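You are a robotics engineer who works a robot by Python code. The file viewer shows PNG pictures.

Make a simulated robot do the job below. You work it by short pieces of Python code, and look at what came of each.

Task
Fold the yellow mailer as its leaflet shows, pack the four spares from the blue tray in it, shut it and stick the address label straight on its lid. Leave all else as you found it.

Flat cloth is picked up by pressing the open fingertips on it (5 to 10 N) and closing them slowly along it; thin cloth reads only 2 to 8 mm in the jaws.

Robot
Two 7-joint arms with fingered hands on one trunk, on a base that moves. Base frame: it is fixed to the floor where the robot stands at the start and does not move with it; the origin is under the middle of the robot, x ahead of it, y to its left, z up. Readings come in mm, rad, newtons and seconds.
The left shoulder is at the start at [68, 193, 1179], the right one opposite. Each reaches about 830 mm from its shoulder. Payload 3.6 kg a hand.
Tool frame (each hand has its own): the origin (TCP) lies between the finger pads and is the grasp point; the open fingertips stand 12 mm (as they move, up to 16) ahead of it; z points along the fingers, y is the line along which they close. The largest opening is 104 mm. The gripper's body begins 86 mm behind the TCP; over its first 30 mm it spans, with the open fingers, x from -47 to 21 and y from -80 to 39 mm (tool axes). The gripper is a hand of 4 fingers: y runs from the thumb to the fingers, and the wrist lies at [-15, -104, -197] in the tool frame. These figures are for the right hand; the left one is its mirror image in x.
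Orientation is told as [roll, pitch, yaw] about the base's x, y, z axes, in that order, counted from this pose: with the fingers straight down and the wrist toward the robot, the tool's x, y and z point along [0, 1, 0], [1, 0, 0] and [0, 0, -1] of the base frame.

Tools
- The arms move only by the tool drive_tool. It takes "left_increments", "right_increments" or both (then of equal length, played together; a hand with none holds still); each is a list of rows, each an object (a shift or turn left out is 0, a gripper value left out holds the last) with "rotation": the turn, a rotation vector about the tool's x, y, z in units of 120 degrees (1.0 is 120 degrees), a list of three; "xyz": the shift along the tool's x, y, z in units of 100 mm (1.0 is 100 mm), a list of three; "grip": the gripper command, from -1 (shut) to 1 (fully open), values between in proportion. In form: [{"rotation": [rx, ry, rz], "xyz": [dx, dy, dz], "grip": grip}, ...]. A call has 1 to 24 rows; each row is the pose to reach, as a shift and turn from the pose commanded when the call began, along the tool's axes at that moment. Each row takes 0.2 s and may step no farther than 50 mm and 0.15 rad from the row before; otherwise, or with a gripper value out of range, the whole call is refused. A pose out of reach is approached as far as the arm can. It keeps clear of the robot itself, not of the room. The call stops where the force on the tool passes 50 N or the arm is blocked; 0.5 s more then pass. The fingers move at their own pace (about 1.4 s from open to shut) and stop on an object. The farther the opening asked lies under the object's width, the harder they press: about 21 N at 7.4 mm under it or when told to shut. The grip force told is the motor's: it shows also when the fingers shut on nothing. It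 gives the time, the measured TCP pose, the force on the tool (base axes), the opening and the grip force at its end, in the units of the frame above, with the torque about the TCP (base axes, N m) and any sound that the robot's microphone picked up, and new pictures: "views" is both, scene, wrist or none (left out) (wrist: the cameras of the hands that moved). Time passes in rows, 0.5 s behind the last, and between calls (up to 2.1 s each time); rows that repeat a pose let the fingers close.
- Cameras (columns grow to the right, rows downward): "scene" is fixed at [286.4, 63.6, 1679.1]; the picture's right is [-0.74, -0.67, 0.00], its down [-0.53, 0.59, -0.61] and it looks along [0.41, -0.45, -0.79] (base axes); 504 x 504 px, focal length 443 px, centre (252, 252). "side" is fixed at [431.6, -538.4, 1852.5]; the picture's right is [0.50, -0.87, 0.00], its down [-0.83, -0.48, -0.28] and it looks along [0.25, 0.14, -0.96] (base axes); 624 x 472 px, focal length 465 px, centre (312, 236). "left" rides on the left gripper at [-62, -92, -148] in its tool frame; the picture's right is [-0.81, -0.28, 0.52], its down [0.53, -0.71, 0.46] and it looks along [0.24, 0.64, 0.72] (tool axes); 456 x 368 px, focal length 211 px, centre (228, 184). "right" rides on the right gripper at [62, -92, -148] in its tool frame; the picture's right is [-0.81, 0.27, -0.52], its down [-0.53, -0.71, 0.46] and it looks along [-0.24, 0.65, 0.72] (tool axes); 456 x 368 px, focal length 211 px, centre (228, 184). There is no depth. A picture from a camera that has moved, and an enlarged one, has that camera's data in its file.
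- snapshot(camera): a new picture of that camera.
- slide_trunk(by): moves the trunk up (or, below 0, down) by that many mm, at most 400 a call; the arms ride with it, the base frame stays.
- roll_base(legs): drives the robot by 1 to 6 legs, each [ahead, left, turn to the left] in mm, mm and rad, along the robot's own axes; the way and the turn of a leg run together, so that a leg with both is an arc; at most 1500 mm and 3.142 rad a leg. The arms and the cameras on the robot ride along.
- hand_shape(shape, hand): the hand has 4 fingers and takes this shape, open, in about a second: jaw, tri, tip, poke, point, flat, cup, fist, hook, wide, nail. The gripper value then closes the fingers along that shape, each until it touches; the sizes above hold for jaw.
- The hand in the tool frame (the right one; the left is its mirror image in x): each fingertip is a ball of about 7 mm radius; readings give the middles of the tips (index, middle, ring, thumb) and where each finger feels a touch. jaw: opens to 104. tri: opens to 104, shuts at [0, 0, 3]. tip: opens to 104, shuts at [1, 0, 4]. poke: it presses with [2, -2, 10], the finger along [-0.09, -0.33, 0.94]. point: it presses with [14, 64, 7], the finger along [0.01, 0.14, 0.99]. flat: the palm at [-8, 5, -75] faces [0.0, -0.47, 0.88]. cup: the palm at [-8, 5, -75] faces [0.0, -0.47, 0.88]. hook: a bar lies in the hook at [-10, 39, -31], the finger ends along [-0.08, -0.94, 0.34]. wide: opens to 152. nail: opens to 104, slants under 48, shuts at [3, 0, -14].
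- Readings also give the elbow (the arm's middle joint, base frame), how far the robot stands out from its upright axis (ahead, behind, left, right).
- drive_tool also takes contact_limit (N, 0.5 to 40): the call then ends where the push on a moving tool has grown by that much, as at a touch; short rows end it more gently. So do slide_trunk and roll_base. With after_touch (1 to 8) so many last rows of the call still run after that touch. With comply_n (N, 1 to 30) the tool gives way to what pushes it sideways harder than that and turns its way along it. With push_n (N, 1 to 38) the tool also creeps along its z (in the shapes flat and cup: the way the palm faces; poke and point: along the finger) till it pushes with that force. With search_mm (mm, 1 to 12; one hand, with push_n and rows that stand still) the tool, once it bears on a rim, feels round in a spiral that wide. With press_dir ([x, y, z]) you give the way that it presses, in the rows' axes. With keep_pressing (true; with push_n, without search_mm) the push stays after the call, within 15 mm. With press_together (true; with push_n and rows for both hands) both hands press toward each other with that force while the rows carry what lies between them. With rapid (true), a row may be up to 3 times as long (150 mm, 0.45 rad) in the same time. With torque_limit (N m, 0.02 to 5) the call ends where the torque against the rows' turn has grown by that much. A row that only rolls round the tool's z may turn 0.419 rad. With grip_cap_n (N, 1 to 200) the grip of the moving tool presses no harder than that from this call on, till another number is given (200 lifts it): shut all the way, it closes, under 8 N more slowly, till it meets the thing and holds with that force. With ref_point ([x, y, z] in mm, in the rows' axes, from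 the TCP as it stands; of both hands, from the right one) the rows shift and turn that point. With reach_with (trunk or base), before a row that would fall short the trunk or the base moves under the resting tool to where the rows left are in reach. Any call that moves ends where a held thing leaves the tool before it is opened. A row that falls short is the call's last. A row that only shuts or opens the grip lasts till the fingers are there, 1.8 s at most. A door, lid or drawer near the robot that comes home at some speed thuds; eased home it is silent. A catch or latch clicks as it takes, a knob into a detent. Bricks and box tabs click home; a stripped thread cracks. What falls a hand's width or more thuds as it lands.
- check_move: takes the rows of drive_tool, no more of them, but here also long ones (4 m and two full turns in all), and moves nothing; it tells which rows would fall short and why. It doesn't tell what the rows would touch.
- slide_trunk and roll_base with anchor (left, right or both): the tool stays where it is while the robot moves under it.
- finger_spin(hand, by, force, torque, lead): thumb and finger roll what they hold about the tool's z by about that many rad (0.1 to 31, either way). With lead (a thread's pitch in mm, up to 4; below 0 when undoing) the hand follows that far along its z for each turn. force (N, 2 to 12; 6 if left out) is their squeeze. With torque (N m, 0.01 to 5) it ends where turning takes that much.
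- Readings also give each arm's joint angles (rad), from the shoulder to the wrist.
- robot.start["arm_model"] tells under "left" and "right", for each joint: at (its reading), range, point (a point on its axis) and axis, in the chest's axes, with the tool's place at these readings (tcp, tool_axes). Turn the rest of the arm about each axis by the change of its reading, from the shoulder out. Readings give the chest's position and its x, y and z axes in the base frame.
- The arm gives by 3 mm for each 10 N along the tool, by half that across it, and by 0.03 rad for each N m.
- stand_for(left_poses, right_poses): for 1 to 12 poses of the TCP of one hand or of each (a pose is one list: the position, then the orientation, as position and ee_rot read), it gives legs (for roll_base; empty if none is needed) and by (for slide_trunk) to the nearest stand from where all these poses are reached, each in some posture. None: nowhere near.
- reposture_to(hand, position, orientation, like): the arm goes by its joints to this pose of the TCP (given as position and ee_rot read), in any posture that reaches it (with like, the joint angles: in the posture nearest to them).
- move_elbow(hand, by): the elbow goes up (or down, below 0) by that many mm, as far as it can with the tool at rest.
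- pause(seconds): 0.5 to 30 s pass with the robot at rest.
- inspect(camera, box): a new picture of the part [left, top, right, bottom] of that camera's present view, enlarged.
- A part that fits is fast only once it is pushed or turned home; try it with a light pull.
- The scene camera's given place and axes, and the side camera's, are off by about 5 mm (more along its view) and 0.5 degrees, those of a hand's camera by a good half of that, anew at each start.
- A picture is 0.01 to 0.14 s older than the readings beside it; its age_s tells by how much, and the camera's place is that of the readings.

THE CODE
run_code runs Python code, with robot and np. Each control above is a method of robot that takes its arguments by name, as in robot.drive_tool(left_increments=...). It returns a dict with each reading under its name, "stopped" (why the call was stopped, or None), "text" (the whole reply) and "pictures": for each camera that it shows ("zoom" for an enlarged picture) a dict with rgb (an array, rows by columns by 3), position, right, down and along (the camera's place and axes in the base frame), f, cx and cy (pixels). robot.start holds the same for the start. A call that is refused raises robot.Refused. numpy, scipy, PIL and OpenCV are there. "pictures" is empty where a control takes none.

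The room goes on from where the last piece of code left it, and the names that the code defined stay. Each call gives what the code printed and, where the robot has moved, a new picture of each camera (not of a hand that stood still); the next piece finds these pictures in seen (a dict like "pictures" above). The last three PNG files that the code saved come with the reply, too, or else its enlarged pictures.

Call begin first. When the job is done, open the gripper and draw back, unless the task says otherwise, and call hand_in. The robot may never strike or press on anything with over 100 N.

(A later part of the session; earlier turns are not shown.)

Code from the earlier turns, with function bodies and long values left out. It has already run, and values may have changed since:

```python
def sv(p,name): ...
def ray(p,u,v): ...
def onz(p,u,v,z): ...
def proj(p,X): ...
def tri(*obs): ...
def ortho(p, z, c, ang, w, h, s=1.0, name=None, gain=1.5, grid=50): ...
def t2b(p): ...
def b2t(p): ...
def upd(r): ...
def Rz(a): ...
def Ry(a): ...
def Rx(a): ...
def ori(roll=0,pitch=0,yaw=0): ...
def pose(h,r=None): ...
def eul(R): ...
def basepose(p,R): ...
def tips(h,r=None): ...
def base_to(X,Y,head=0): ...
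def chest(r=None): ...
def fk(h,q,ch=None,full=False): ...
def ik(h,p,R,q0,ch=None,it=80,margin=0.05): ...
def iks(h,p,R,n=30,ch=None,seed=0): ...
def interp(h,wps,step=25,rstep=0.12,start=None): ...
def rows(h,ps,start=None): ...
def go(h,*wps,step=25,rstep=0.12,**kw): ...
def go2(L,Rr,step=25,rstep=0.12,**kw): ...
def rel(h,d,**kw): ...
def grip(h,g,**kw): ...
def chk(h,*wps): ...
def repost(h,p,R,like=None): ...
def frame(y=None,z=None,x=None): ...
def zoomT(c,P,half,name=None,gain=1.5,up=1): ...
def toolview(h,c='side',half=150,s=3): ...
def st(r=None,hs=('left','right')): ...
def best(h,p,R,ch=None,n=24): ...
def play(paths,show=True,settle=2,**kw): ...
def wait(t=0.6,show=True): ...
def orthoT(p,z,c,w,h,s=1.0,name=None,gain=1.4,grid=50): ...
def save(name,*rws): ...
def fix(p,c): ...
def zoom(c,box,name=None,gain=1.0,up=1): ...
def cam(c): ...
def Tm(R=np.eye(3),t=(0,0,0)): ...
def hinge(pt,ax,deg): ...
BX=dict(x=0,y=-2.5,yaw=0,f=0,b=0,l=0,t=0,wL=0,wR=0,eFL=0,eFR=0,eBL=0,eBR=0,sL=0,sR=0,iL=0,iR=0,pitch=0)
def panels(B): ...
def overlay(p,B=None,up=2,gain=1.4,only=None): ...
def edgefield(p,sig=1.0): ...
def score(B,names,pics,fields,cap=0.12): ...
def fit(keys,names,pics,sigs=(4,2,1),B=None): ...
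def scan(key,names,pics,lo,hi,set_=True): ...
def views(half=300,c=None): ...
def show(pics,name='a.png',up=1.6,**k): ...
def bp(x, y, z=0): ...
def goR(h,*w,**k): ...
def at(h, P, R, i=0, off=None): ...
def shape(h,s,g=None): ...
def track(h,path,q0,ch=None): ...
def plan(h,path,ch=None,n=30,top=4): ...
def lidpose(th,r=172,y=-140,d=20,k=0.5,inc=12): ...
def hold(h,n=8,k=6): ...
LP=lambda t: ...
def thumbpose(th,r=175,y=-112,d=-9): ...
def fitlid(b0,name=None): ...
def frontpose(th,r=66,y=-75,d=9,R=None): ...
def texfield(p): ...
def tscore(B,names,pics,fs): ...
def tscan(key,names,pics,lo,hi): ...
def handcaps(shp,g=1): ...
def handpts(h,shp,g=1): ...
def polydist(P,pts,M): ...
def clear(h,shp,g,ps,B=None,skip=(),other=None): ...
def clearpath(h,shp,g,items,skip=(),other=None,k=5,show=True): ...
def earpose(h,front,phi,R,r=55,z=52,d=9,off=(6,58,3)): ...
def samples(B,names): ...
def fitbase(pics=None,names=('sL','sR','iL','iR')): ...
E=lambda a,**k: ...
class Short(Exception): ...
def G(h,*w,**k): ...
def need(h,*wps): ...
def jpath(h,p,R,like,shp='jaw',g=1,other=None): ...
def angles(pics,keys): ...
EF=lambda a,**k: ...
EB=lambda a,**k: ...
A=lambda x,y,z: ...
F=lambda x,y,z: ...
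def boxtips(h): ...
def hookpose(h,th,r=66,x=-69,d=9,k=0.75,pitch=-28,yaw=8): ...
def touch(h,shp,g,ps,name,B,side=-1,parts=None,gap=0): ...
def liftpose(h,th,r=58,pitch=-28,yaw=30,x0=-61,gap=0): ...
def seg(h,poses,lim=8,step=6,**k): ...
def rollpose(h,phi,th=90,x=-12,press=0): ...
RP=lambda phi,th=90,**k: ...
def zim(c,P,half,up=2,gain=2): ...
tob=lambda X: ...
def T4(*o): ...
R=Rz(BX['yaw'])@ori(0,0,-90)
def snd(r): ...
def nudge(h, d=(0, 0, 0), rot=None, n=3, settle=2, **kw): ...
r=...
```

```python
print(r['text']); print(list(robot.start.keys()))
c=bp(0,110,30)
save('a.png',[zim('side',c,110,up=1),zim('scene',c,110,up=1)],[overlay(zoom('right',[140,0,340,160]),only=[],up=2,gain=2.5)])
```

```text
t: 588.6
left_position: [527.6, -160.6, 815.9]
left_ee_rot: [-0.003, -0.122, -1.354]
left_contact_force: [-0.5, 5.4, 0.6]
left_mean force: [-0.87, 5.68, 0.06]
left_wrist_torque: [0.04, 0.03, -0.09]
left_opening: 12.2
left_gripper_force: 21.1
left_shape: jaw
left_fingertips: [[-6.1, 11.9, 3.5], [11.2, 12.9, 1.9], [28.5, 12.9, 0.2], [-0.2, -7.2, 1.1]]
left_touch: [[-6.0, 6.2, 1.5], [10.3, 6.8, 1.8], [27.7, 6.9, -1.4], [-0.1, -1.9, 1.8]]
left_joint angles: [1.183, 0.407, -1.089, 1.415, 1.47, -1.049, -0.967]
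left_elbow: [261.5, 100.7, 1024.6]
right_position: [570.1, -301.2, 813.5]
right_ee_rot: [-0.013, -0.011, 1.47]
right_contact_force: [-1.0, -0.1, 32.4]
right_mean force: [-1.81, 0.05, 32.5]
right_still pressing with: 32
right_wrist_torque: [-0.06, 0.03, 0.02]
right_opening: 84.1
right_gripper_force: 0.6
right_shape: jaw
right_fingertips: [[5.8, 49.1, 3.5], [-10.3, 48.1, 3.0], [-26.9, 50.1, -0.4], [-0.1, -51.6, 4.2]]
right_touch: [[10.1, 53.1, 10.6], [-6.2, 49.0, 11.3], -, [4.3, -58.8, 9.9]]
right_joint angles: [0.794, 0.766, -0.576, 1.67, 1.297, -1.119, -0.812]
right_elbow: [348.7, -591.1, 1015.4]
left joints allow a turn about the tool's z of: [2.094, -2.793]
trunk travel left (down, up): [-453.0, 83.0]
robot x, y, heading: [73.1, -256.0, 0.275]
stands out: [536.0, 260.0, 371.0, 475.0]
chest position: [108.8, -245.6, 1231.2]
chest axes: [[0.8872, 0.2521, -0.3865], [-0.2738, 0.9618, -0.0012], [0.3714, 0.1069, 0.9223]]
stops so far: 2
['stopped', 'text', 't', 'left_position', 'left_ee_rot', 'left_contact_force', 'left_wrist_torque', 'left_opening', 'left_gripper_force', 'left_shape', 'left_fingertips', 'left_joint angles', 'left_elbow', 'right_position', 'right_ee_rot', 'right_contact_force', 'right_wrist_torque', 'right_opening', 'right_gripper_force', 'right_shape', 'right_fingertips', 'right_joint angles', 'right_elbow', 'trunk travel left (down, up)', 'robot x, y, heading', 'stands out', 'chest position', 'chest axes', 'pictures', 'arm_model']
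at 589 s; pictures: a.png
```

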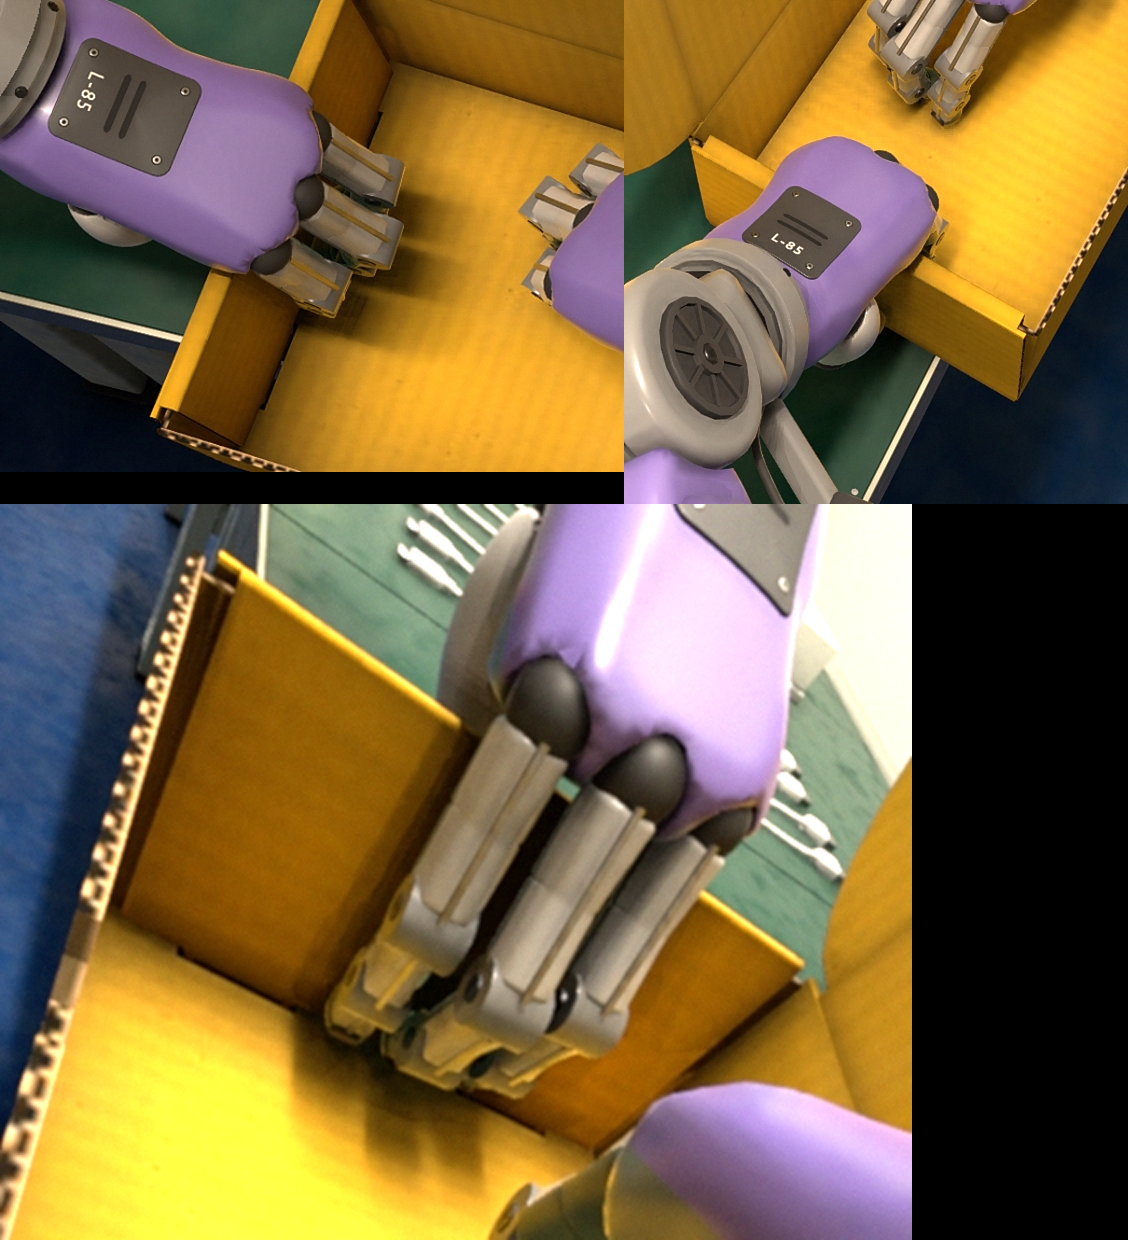

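```python
for i in range(2):
    r=nudge('left',(0,0.5,-0.7),(4.5,0,0)); print(boxtips('left')[[1,3]].ravel(),snd(r))
```

```text
L p [-201.7  126.3  816.1] e [ -0.2  -2.6 -93.3] F [0.5 4.6 0.3] op 11.8 gf 20.8 q [ 1.22  0.39 -1.13  1.43  1.4  -1.08 -0.88] {'touch': [[-5.7, 6.8, 1.8], [10.6, 7.6, 1.7], [26.3, 6.8, 0.0], [0.4, -3.6, 1.7]]}
  stopped: None {'right_still pressing with': 32}
[  5.4 109.5  12.3  -6.1 130.2  11.1] {'right_still pressing with': 32}
L p [-203.8  126.7  816.1] e [  0.1   1.4 -93.2] F [1.  3.2 2.4] op 11.6 gf 21.4 q [ 1.25  0.37 -1.16  1.43  1.34 -1.11 -0.82] {'touch': [[-5.8, 7.2, 3.3], [11.4, 7.2, 1.7], [28.4, 7.1, -0.4], [-0.1, -3.7, 1.8]]}
  stopped: None {'right_still pressing with': 32}
[  3.3 109.9  11.4  -8.3 130.7  11.7] {'right_still pressing with': 32}
at 591 s; pictures: scene, left, side
```

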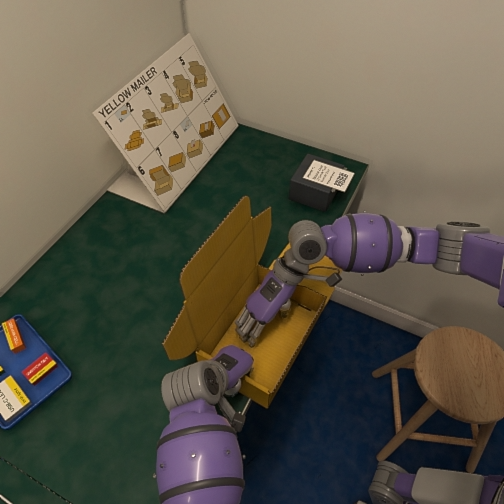

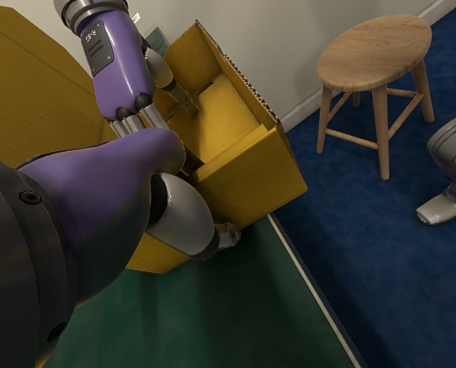

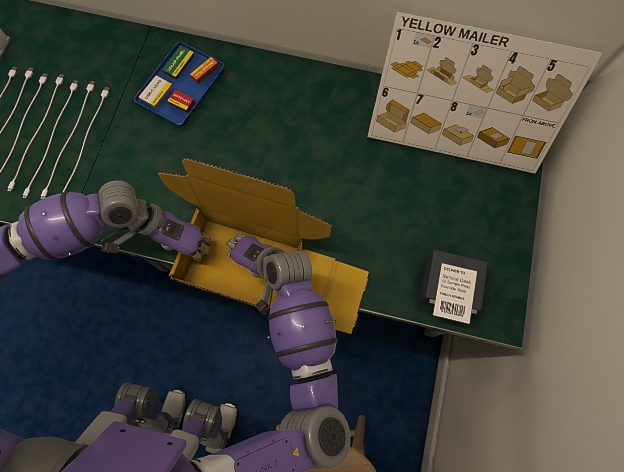

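```python
i0=overlay(zoom('right',[150,60,290,140]),only=[],up=1,gain=2.5)
i1=zim('side',bp(-40,110,20),50,up=1)
r=nudge('left',(0,0,-1.0),(4,0,0)); print(boxtips('left')[[1,3]].ravel(),snd(r))
r=nudge('left',(0,0,1.0),(-5,0,0)); print(boxtips('left')[[1,3]].ravel(),snd(r))
r=grip('left',30/52-1); r=wait(0.5); print(boxtips('left')[[1,3]].ravel(),snd(r))
i2=overlay(zoom('right',[150,60,290,140]),only=[],up=1,gain=2.5)
i3=zim('side',bp(-40,110,20),50,up=1)
save('a.png',[i0,i1],[i2,i3])
```

```text
L p [-203.6  126.4  816.1] e [  0.1   5.4 -93.4] F [-1.3  2.8  2.9] op 11.6 gf 21.1 q [ 1.28  0.34 -1.19  1.43  1.29 -1.15 -0.76] {'touch': [[-5.6, 6.6, 2.6], [11.4, 6.0, 1.9], [28.4, 6.1, -0.4], [0.4, -3.1, 1.1]]}
  stopped: None {'right_still pressing with': 32}
[  3.7 111.3  11.8  -8.  130.5  12.3] {'right_still pressing with': 32}
L p [-204.   126.8  816.2] e [  0.    0.7 -93.3] F [2.1 1.7 0.5] op 11.4 gf 21.0 q [ 1.24  0.37 -1.15  1.43  1.35 -1.11 -0.83] {'touch': [[-6.5, 7.9, 1.9], [11.1, 7.1, 2.1], [28.0, 7.1, -0.3], [-0.5, -2.6, 1.4]]}
  stopped: None {'right_still pressing with': 32}
[  2.4 111.   10.9  -8.5 130.8  11.7] {'right_still pressing with': 32}
L p [-203.4  124.9  815.4] e [  0.    0.6 -93.2] F [1.1 0.4 0.6] op 30.8 gf 0.1 q [ 1.24  0.37 -1.15  1.43  1.35 -1.1  -0.82] 
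  stopped: None {'right_still pressing with': 32, 'heard': 'click, click'}
L p [-203.3  125.1  815.4] e [  0.    0.6 -93.2] F [-0.2  0.1 -0. ] op 30.4 gf 0.0 q [ 1.24  0.37 -1.15  1.43  1.35 -1.1  -0.82] 
R p [-198.8  -20.3  813.5] e [-0.8 -0.6 68.5] F [-1.5  1.4 31.8] op 84.1 gf 0.2 q [ 0.8   0.77 -0.58  1.67  1.3  -1.12 -0.81] {'touch': [[8.8, 54.5, 10.8], [-6.0, 49.1, 10.6], None, [3.8, -57.5, 10.0]]}
  stopped: None {'right_still pressing with': 32}
[  3.5  99.2   8.1  -8.2 143.8  10.7] {'right_still pressing with': 32}
at 595 s; pictures: scene, left, side, a.png
```

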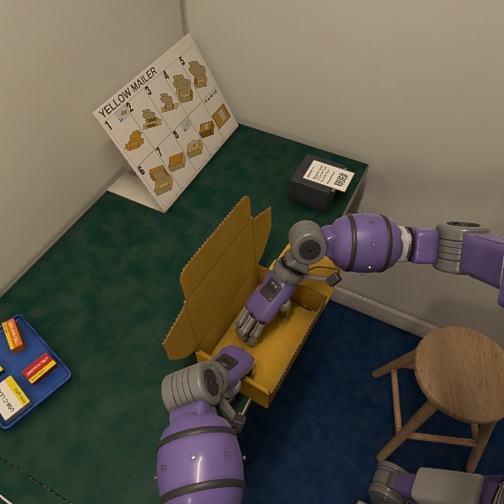

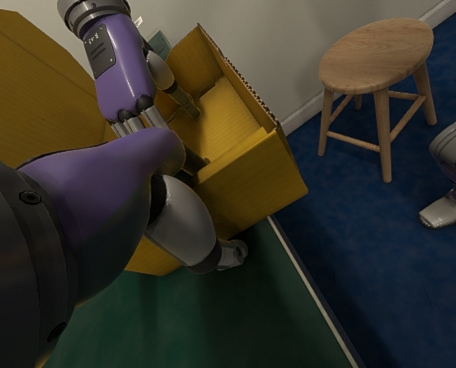

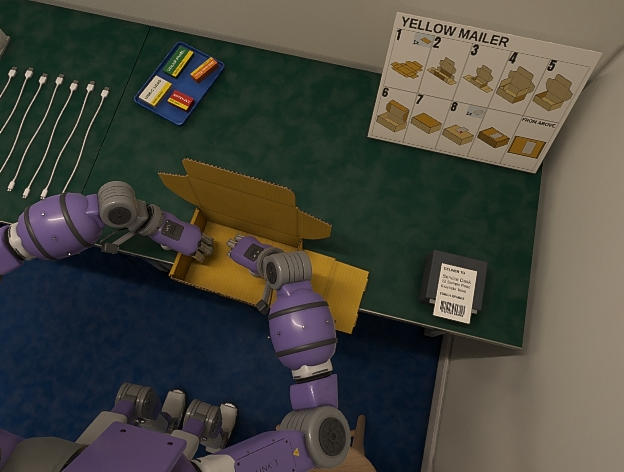

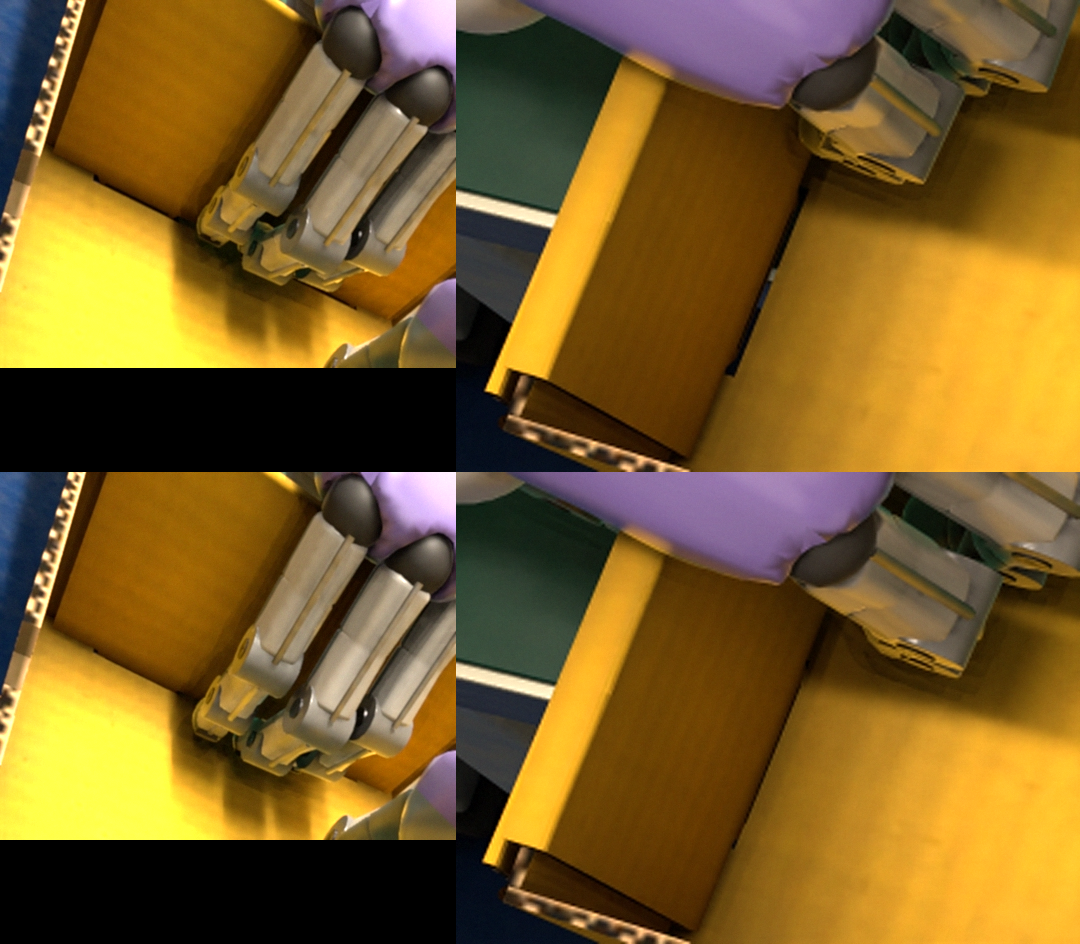

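```python
r=nudge('left',(8,0,6),(0,0,0))
r=grip('left',-1)
p,R=pose('right')
G('right',(p+[0,0,25],R),step=8)
G('right',(p+[-10,0,140],R),(p+[-70,-40,170],R))
pL,RL=pose('left'); print(pL,eul(RL))
chk('left',(pL+[0,140,0],Rz(3)@RL))
```

```text
L p [-194.2  124.2  822.3] e [  0.    0.6 -93.2] F [ 0.2 -0.2  0.2] op 30.4 gf 0.0 q [ 1.26  0.36 -1.14  1.4   1.36 -1.12 -0.84] 
  stopped: None {'right_still pressing with': 32}
L p [-193.9  121.7  822. ] e [  0.2   0.5 -93. ] F [ 0.6 -1.9  0.5] op 3.6 gf 21.0 q [ 1.26  0.35 -1.14  1.4   1.36 -1.11 -0.84] {'touch': [[-14.3, 3.1, 3.6], [10.7, 3.0, 3.3], [26.1, 3.3, -0.2], [-1.2, -7.0, 2.7]]}
  stopped: None {'right_still pressing with': 32}
R p [-202.1  -23.5  817.8] e [-0.1  0.  68.4] F [ 0.5  0.2 -0.5] op 86.8 gf 0.0 q [ 0.8   0.78 -0.57  1.69  1.3  -1.14 -0.79] 
  stopped: stopped in row 5 (right hand): the held thing left the tool; the commanded pose is now the measured one 
R p [-198.4  -19.7  838.9] e [-0.9 -0.8 68.4] F [-0.3  0.2 -0. ] op 86.8 gf 0.1 q [ 0.82  0.79 -0.56  1.73  1.31 -1.16 -0.76] 
R p [-268.5  -60.7  984.3] e [-0.7 -0.5 68.5] F [ 0.1 -0.4  0.1] op 86.8 gf 0.1 q [ 0.75  1.14 -0.28  2.14  1.59 -1.29 -0.53] 
[-194.44  123.84  821.  ] [ -0.17   0.69 -93.34]
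at 603 s; pictures: scene, right, left, side
```

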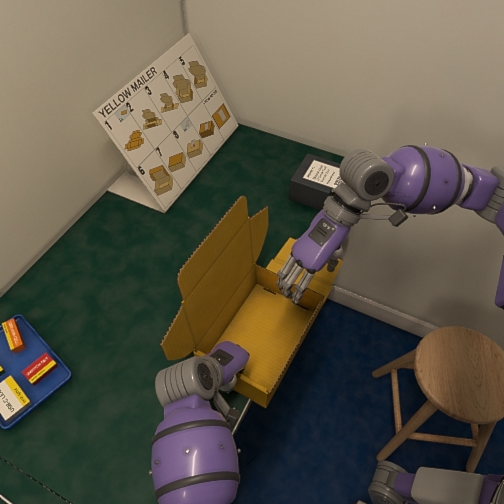

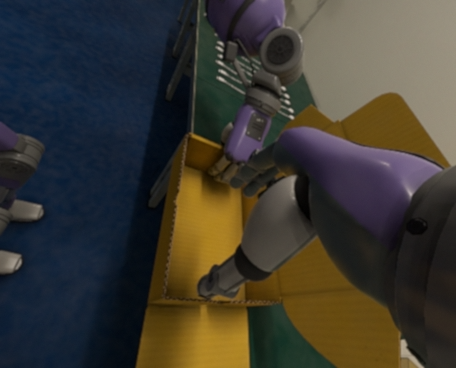

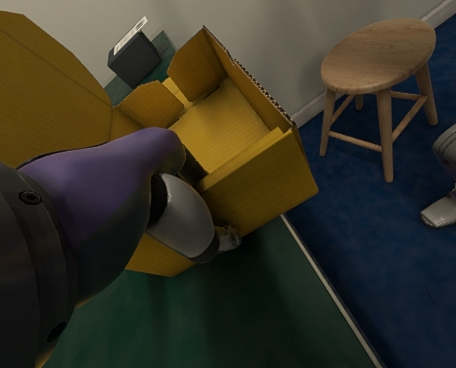

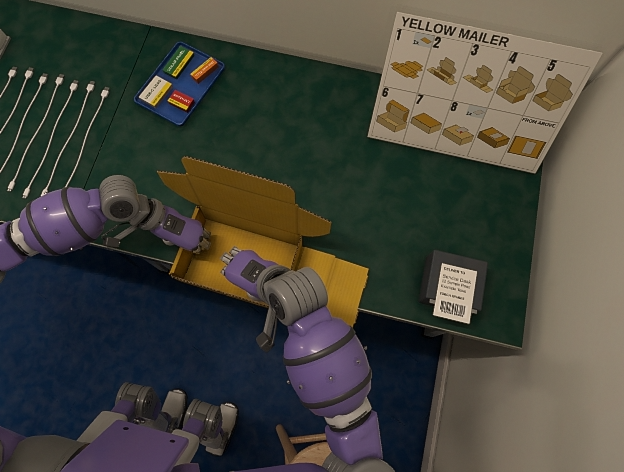

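```python
r=G('left',(pL+[0,60,0.5],Rz(3)@RL),(pL+[0,130,0.5],Rz(3)@RL),step=10,settle=2)
BX.update(x=-194,y=134,yaw=-0.7)
pics=views(300); fitbase(pics); print(BX); show(pics,'a.png')
```

```text
L p [-195.6  251.5  822.6] e [ -0.1   0.9 -90.5] F [0.1 0.2 0.1] op 3.4 gf 21.1 q [ 1.18  0.66 -1.03  1.52  1.49 -1.15 -1.  ] {'touch': [[-6.0, 3.2, 5.3], [9.9, 2.6, 2.6], [27.7, 2.1, 0.0], [-0.3, -5.9, 1.6]]}
{'x': -192.3, 'y': 135.1, 'yaw': 2.3} 0.387
{'x': -192.3, 'y': 135.1, 'yaw': 2.3, 'f': 86.5, 'b': 87, 'l': -0.1, 't': 0, 'wL': 0, 'wR': 4.0, 'eFL': 90, 'eFR': 91.0, 'eBL': 90.0, 'eBR': 89.5, 'sL': 90, 'sR': 0, 'iL': 180, 'iR': 0, 'pitch': 0}
at 607 s; pictures: scene, left, side, a.png
```

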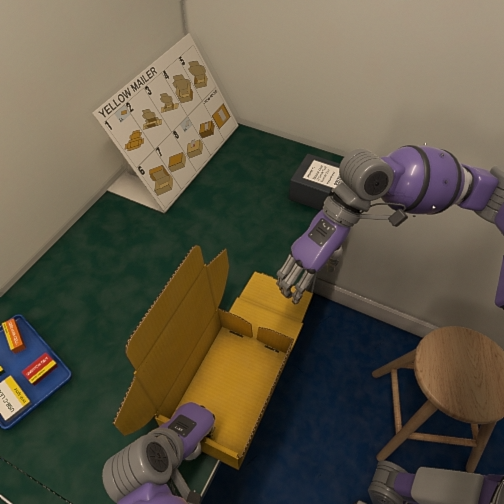

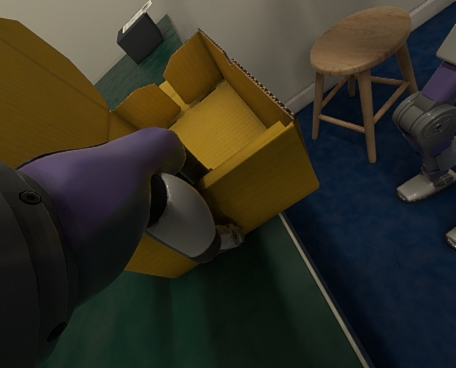

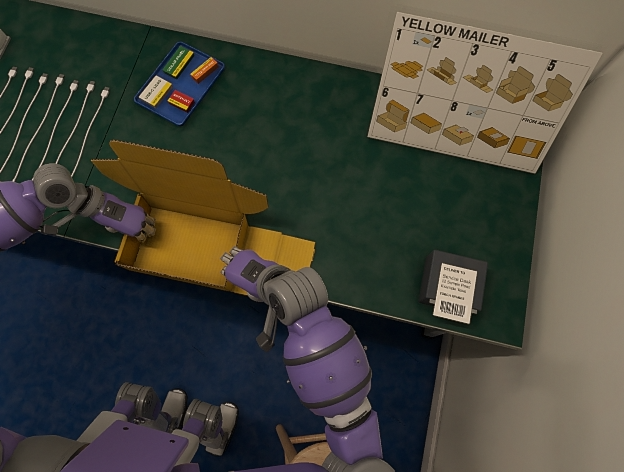

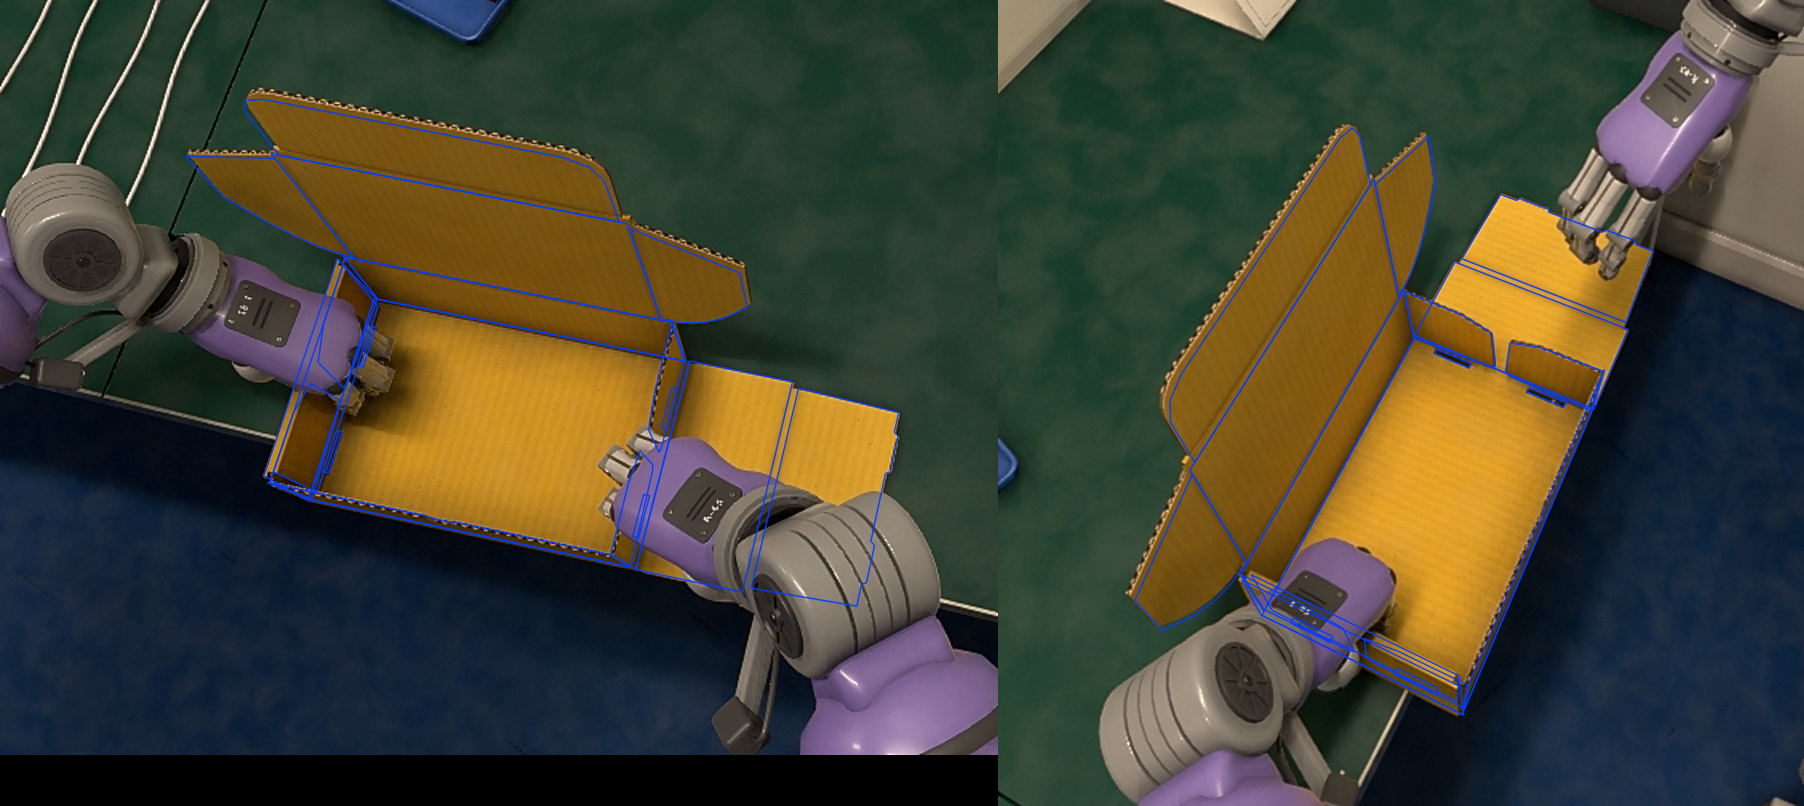

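```python
r=nudge('left',(-2,0,0),(0,0,-3),n=4)
r=grip('left',40/52-1)
p,R=pose('left')
G('left',(p+[-10,0,30],R),(p+[-15,0,110],R),step=12)
BX.update(x=-200,yaw=-0.7)
pics=views(300); fitbase(pics); show(pics,'a.png')
HL=(bp(3,25,11),Rz(BX['yaw'])@ori(0,0,-72))
clearpath('left','jaw',0.65,[(HL,{})])
for th in (2,20,45,70,86):
    ps=liftpose('right',th); print(th,ps[0].round(1),eul(ps[1]).round(1)); clearpath('right','flat',1,[(ps,{'sR':th})],other=('left','jaw',0.65,HL))
```

```text
L p [-197.5  252.9  823.4] e [ -0.1   0.7 -93.1] F [-0.1  0.2  0.2] op 3.9 gf 21.1 q [ 1.18  0.65 -1.03  1.52  1.51 -1.18 -1.04] {'touch': [[-6.8, 3.8, 4.3], [10.1, 1.3, 3.2], [26.0, 1.1, -0.7], [-0.6, -6.0, 1.5]]}
L p [-197.6  252.9  823.5] e [ -0.1   0.8 -93.1] F [ 0.2 -0.3 -0.2] op 40.7 gf 0.0 q [ 1.18  0.65 -1.03  1.52  1.51 -1.18 -1.04] 
L p [-212.8  254.2  932.7] e [ -0.1   0.8 -93.1] F [ 0.4 -0.2  0. ] op 40.8 gf 0.0 q [ 1.32  0.76 -0.97  1.77  1.59 -1.32 -0.81] 
{'x': -197.6, 'y': 135.8, 'yaw': 1.5} 0.258
   base:-1(M2@0) table:2(M2@0) b:27(G0@0) l:30(palm0@0) wL:33(drum0@0)
2 [-331.3  -82.9  721.2] [  0.  -28.   31.5]
   sR:0(M1@0) iR:6(G1@0) table:8(G2@0) base:38(I2@0) f:41(I2@0)
20 [-331.3  -83.1  743.4] [  0.  -28.   31.5]
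   sR:-0(I2@0) iR:7(M1@0) table:9(G2@0) base:37(I2@0) f:39(I2@0)
45 [-315.4  -82.8  776.4] [  0.  -19.2  31.5]
   sR:0(I2@0) iR:10(M0@0) table:20(G2@0) eFR:36(I2@0) f:40(T2@0)
70 [-319.6  -71.7  804.4] [  0.  -14.   31.5]
   sR:-0(I2@0) iR:14(I0@0) eFR:22(I2@0) f:28(T2@0) table:40(G2@0)
86 [-320.   -57.6  813.7] [  0.  -14.   31.5]
   sR:-0(I2@0) eFR:8(I2@0) iR:16(I1@0) f:17(I1@0) eBR:44(M2@0)
at 613 s; pictures: scene, left, side, a.png
```

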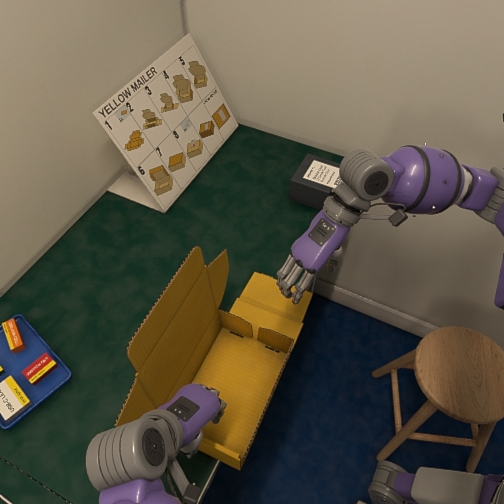

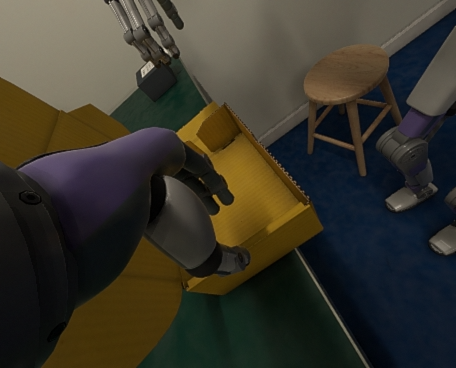

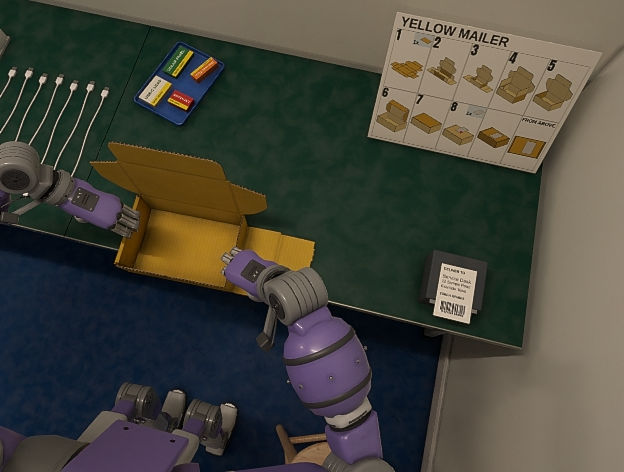

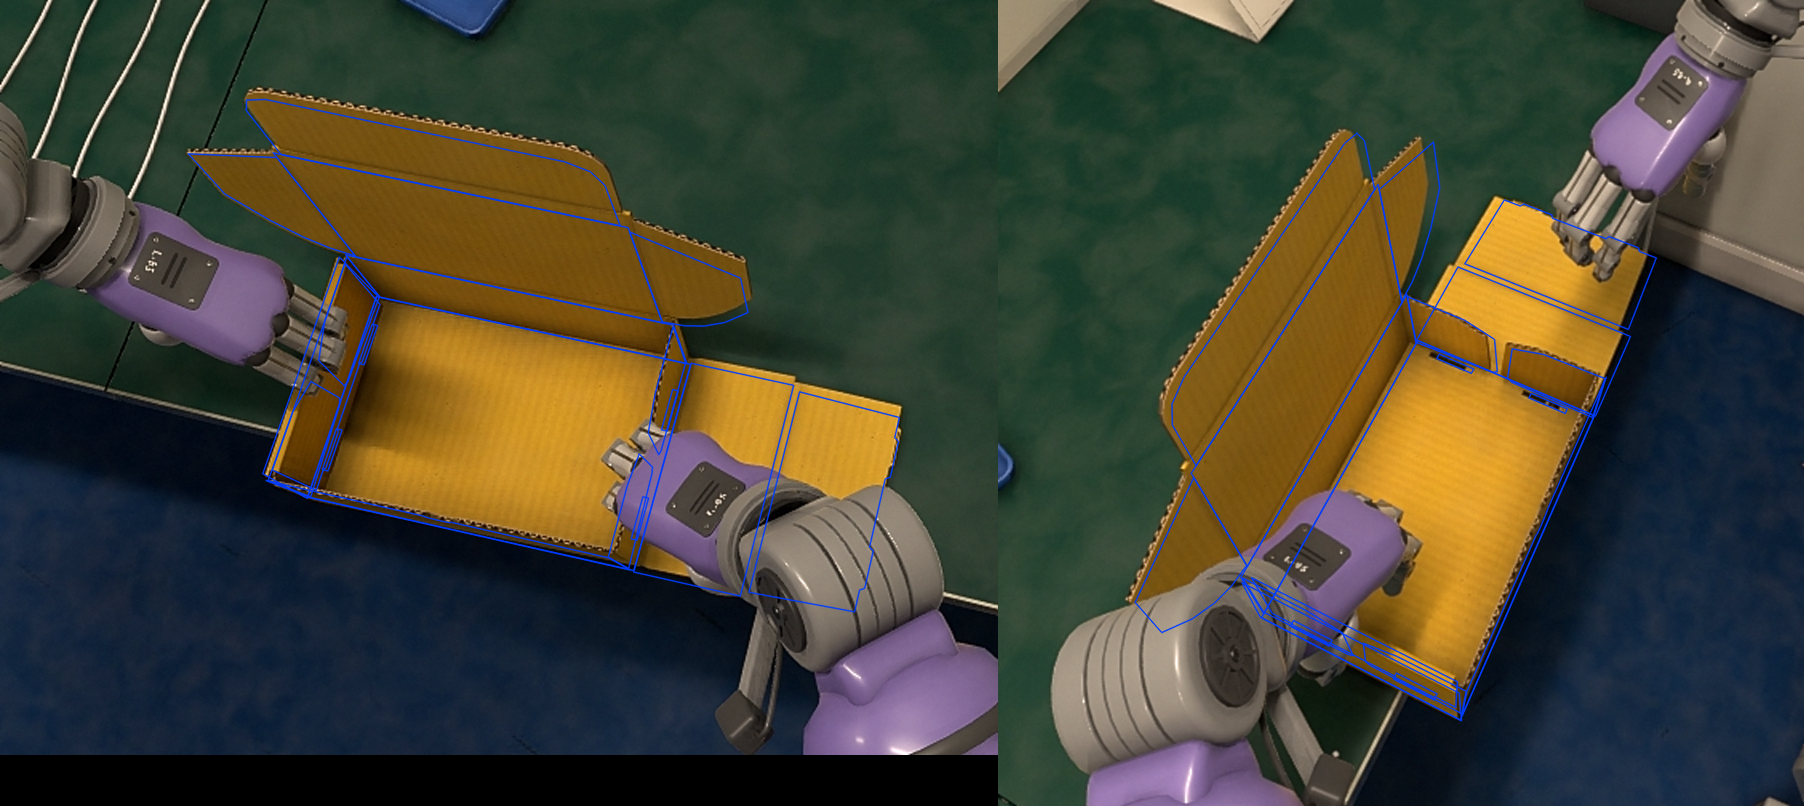

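```python
BX.update(x=-193,y=135,yaw=2.3)
fitbase(pics)
RH=Rz(BX['yaw'])@ori(0,0,-90)
p,R=pose('left')
G('left',(p+[0,0,15],R,0.2),(bp(0,20,135),RH,0.2),(bp(0,0,18),RH,0.2),step=15,settle=1)
print(boxtips('left'))
for x in (-20,-30,-40,-50,-60): print(x,end=''); clearpath('left','jaw',0.2,[((bp(x,0,18),RH),{})])
```

```text
{'x': -194.6, 'y': 135.3, 'yaw': 2.7} 0.376
L p [-192.9  133.9  821.6] e [ -0.2   0.1 -87.5] F [-0.4 -0.3  0.3] op 59.7 gf 0.1 q [ 1.23  0.4  -1.13  1.47  1.31 -1.07 -0.73] 
[[ -4.4 -39.8  14.9]
 [ 12.8 -39.4  14.7]
 [ 28.5 -40.1  19.1]
 [  1.9  37.5  16. ]]
-20   base:6(M2@0) table:9(M2@0) l:23(drum0@0) wL:24(drum0@0) t:25(drum0@0)
-30   base:6(M2@0) table:9(M2@0) l:33(drum0@0) wL:33(drum0@0) f:35(I0@0)
-40   base:6(M2@0) table:9(M2@0) f:25(I0@0) l:43(drum0@0) wL:43(drum0@0)
-50   base:6(M2@0) table:9(M2@0) f:15(I0@0) l:53(drum0@0) wL:53(drum0@0)
-60   f:5(I0@0) base:6(M2@0) table:10(M2@0) iL:61(wrist0@0) l:63(drum0@0)
at 616 s; pictures: scene, left, side
```

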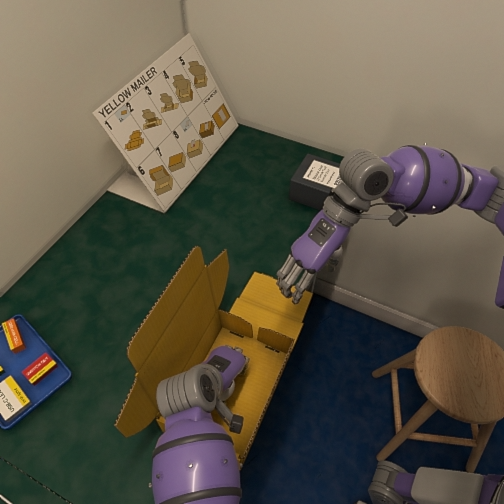

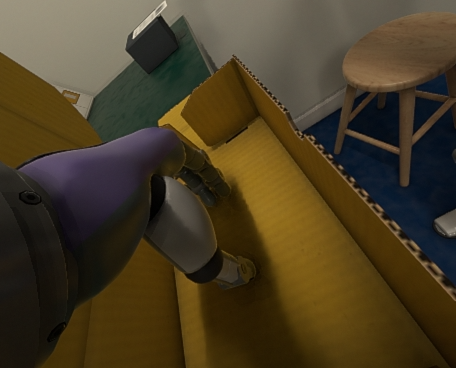

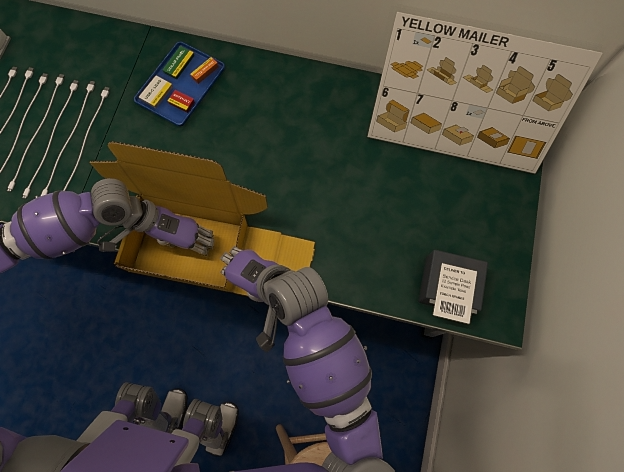

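```python
RH2=Rz(BX['yaw'])@ori(0,0,-80)
clearpath('left','jaw',0.2,[((bp(-64,0,18),RH2),{})])
G('left',(bp(-52,0,18),RH,0.2),(bp(-74,0,18),RH,0.2),step=6,settle=1,contact_limit=5)
G('left',(bp(-15,15,20),Rz(BX['yaw'])@ori(0,0,-75),0.2),step=15)
p,R=pose('right')
G('right',(np.array([-350,-120,960.]),ori(0,-14,40)))
BX.update(x=-203,yaw=1)
pics=views(300); fitbase(pics); show(pics,'a.png')
```

```text
f:-3(T0@0) base:6(M2@0) table:9(M2@0) iL:60(wrist0@0) sL:63(wrist0@0)
L p [-271.4  133.8  820. ] e [ -0.2   0.1 -87.3] F [ 0.3 -0.2 -0.6] op 62.4 gf 0.0 q [ 1.13  0.53 -1.18  1.8   1.16 -1.04 -0.49] {'touch': [[-17.6, 39.9, -47.1], None, None, None]}
L p [-208.8  147.9  823.2] e [  0.3  -0.6 -72.5] F [ 0.1 -0.1 -0.2] op 61.0 gf 0.0 q [ 1.14  0.52 -1.11  1.69  1.08 -0.99 -0.34] 
R p [-349.3 -119.3  959.8] e [  0.2 -13.9  39.5] F [-0.3  0.   0.4] op 86.8 gf 0.1 q [-0.34  0.77  0.74  2.44  1.47 -1.08 -0.49] 
{'x': -203.1, 'y': 133.4, 'yaw': -0.5} 0.4
at 623 s; pictures: scene, right, left, side, a.png
```

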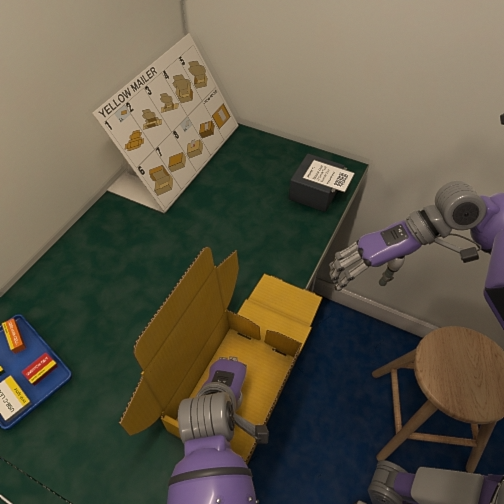

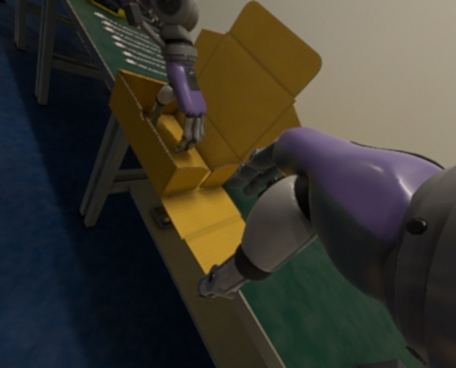

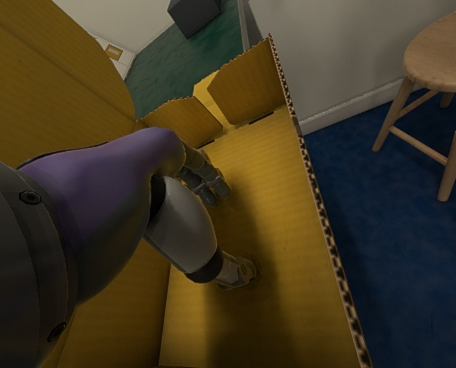

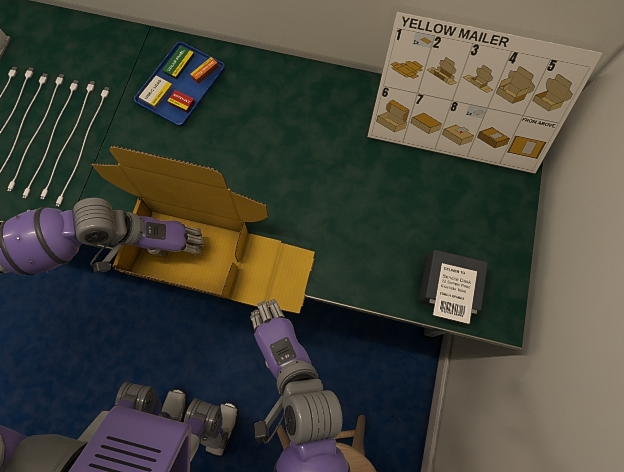

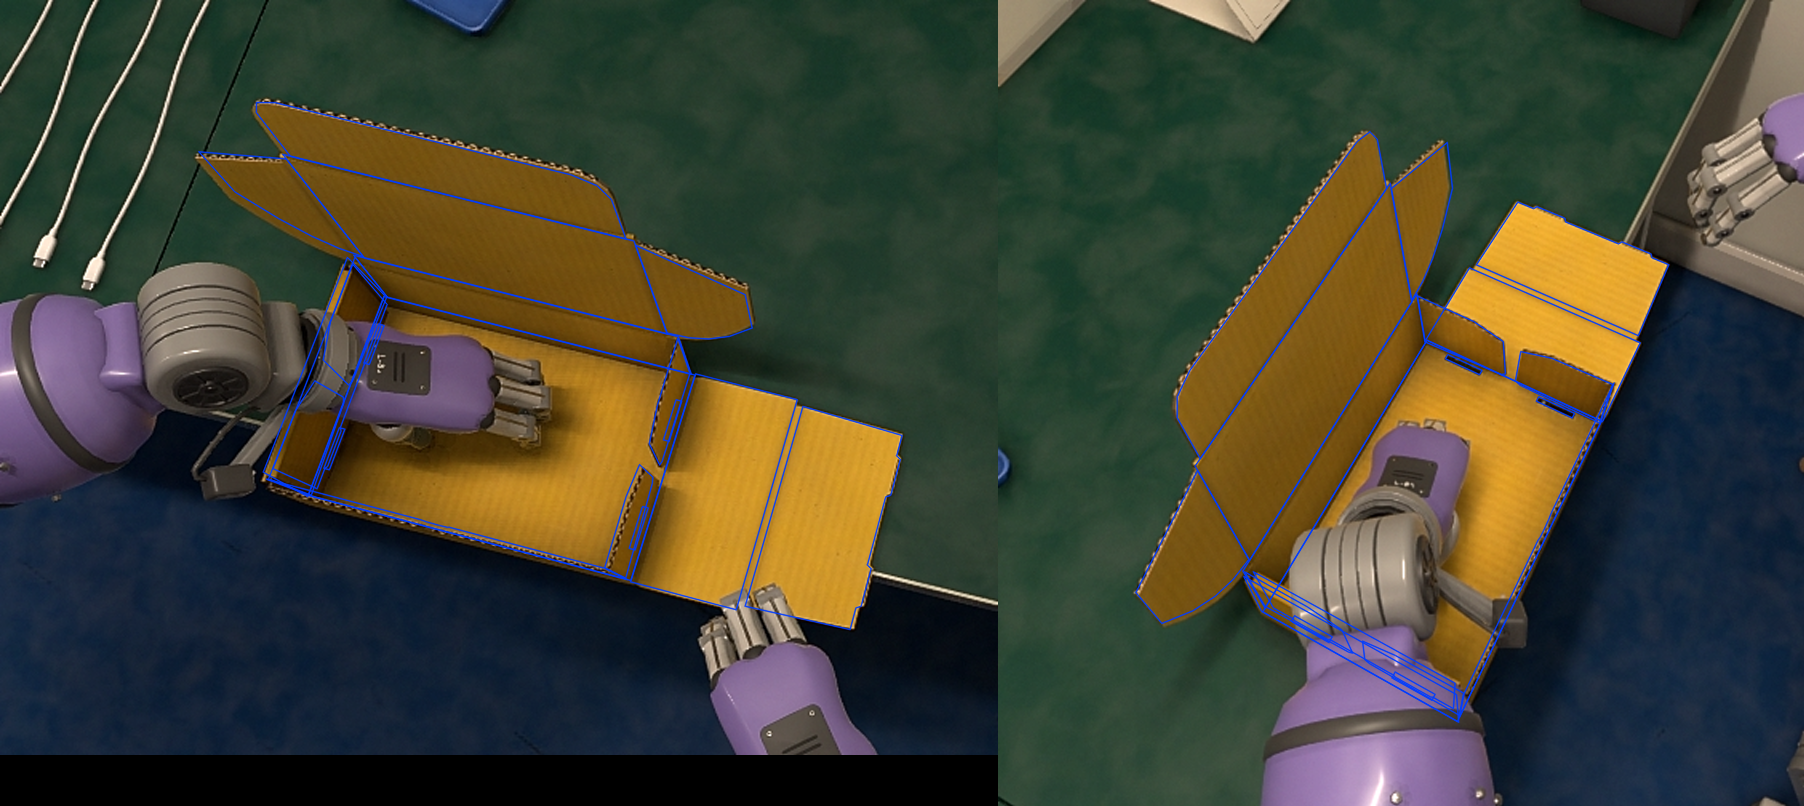

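```python
BX['f']=85
HL=(bp(8,30,11),Rz(BX['yaw'])@ori(0,0,-72))
clearpath('left','jaw',0.65,[(HL,{})])
G('left',(HL[0]+[0,0,8],HL[1],0.65),step=12)
G('left',(HL[0]-[0,0,4],HL[1],0.65),step=3,contact_limit=4)
r=hold('left',20,8)
shape('right','flat',1)
P0=liftpose('right',0,gap=8)
pre=(P0[0]+[-60,-10,0],P0[1]); pre0=(pre[0]+[0,0,120],pre[1])
path=[liftpose('right',th) for th in (2,8,15,22,30,38,45,53,60,68,76,82,86)]
print(pre[0],P0[0])
print(chk('right',pre0,pre,P0,*path))
```

```text
base:-1(M2@0) table:2(M2@0) b:22(G0@0) l:25(palm0@0) wL:28(drum0@0)
L p [-194.2  164.9  820.8] e [  0.1  -0.1 -72.5] F [ 0.4  0.4 -0.1] op 83.6 gf 0.0 q [ 1.16  0.53 -1.09  1.65  1.13 -1.   -0.4 ] 
L p [-195.   162.8  814.4] e [  0.1  -0.1 -72.5] F [0.8 0.4 1.1] op 83.5 gf 0.0 q [ 1.15  0.52 -1.1   1.64  1.12 -0.99 -0.4 ] 
  stopped: stopped in row 5 (left hand): the force on the tool changed by as much as was asked; the commanded pose now lies on the row's line, as far along as the tool got 
L p [-194.   159.4  813.5] e [  0.6  -1.1 -72.4] F [-1.8  1.6 17.3] op 84.5 gf 0.0 q [ 1.14  0.52 -1.1   1.63  1.12 -0.97 -0.42] {'touch': [None, [8.3, 50.0, 12.0], None, [-2.8, -56.8, 9.4]]}
  stopped: None {'left_still pressing with': 20}
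[-404.39  -89.95  709.82] [-344.39  -79.95  709.82]
every row is in reach
right fingertips at the last pose, as now bent (base frame): [[505.0, -302.0, 860.0], [528.0, -309.0, 857.0], [538.0, -332.0, 859.0], [454.0, -312.0, 873.0]]
at 630 s; pictures: scene, right, left, side
```

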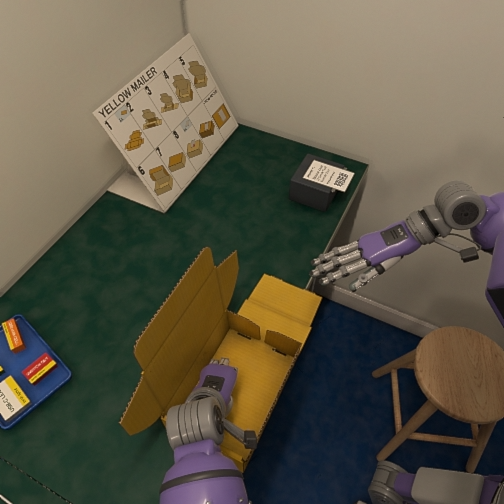

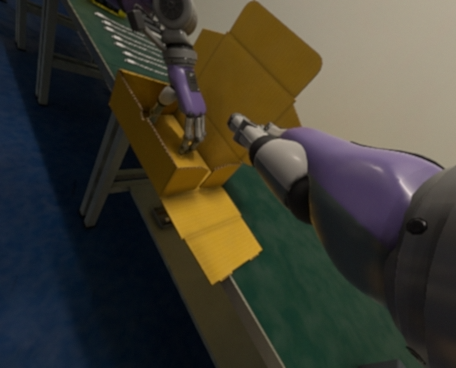

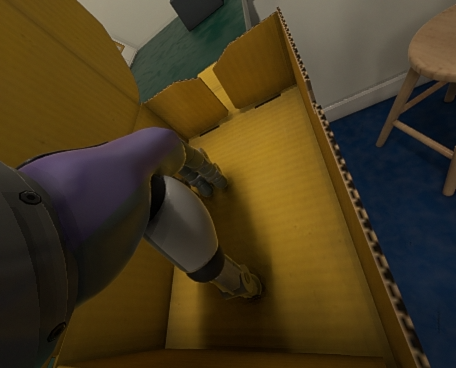

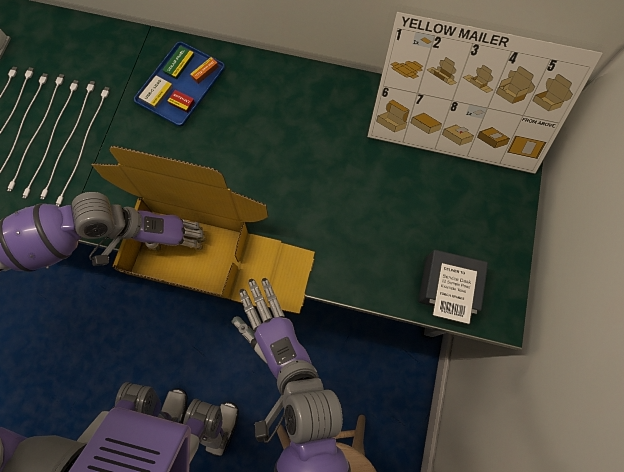

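```python
G('right',(pre[0]+[0,-5,230],pre[1]),pre0,pre,step=25)
G('right',P0,step=8,settle=1,contact_limit=6)
print(boxtips('right'))
pics=views(260,bp(-20,-120,20)); show(pics,'a.png',only=['sR','iR'])
```

```text
R p [-375.5 -107.2  948. ] e [ -0.3 -21.4  34.7] F [ 0.8 -0.2  0.2] op 0.0 gf 0.1 q [-0.46  0.52  0.76  2.51  1.47 -0.97 -0.66] 
  stopped: None {'left_still pressing with': 20, 'right hand out of reach, approached as far as the arm can': 'row 2 (row 2: joint 4 at its end (1 is at the shoulder); short by 10.0 mm and 0.052 rad)'}
Traceback (most recent call last):
  File "code91", line 1, in <module>
    G('right',(pre[0]+[0,-5,230],pre[1]),pre0,pre,step=25)
    ~^^^^^^^^^^^^^^^^^^^^^^^^^^^^^^^^^^^^^^^^^^^^^^^^^^^^^
  File "code55", line 4, in G
    if any('out of reach' in x for x in r) or (r['stopped'] and 'contact_limit' not in k): raise Short(str(r['stopped']))
                                                                                           ^^^^^^^^^^^^^^^^^^^^^^^^^^^^^^
Short: None
at 631 s; pictures: scene, right, side
```

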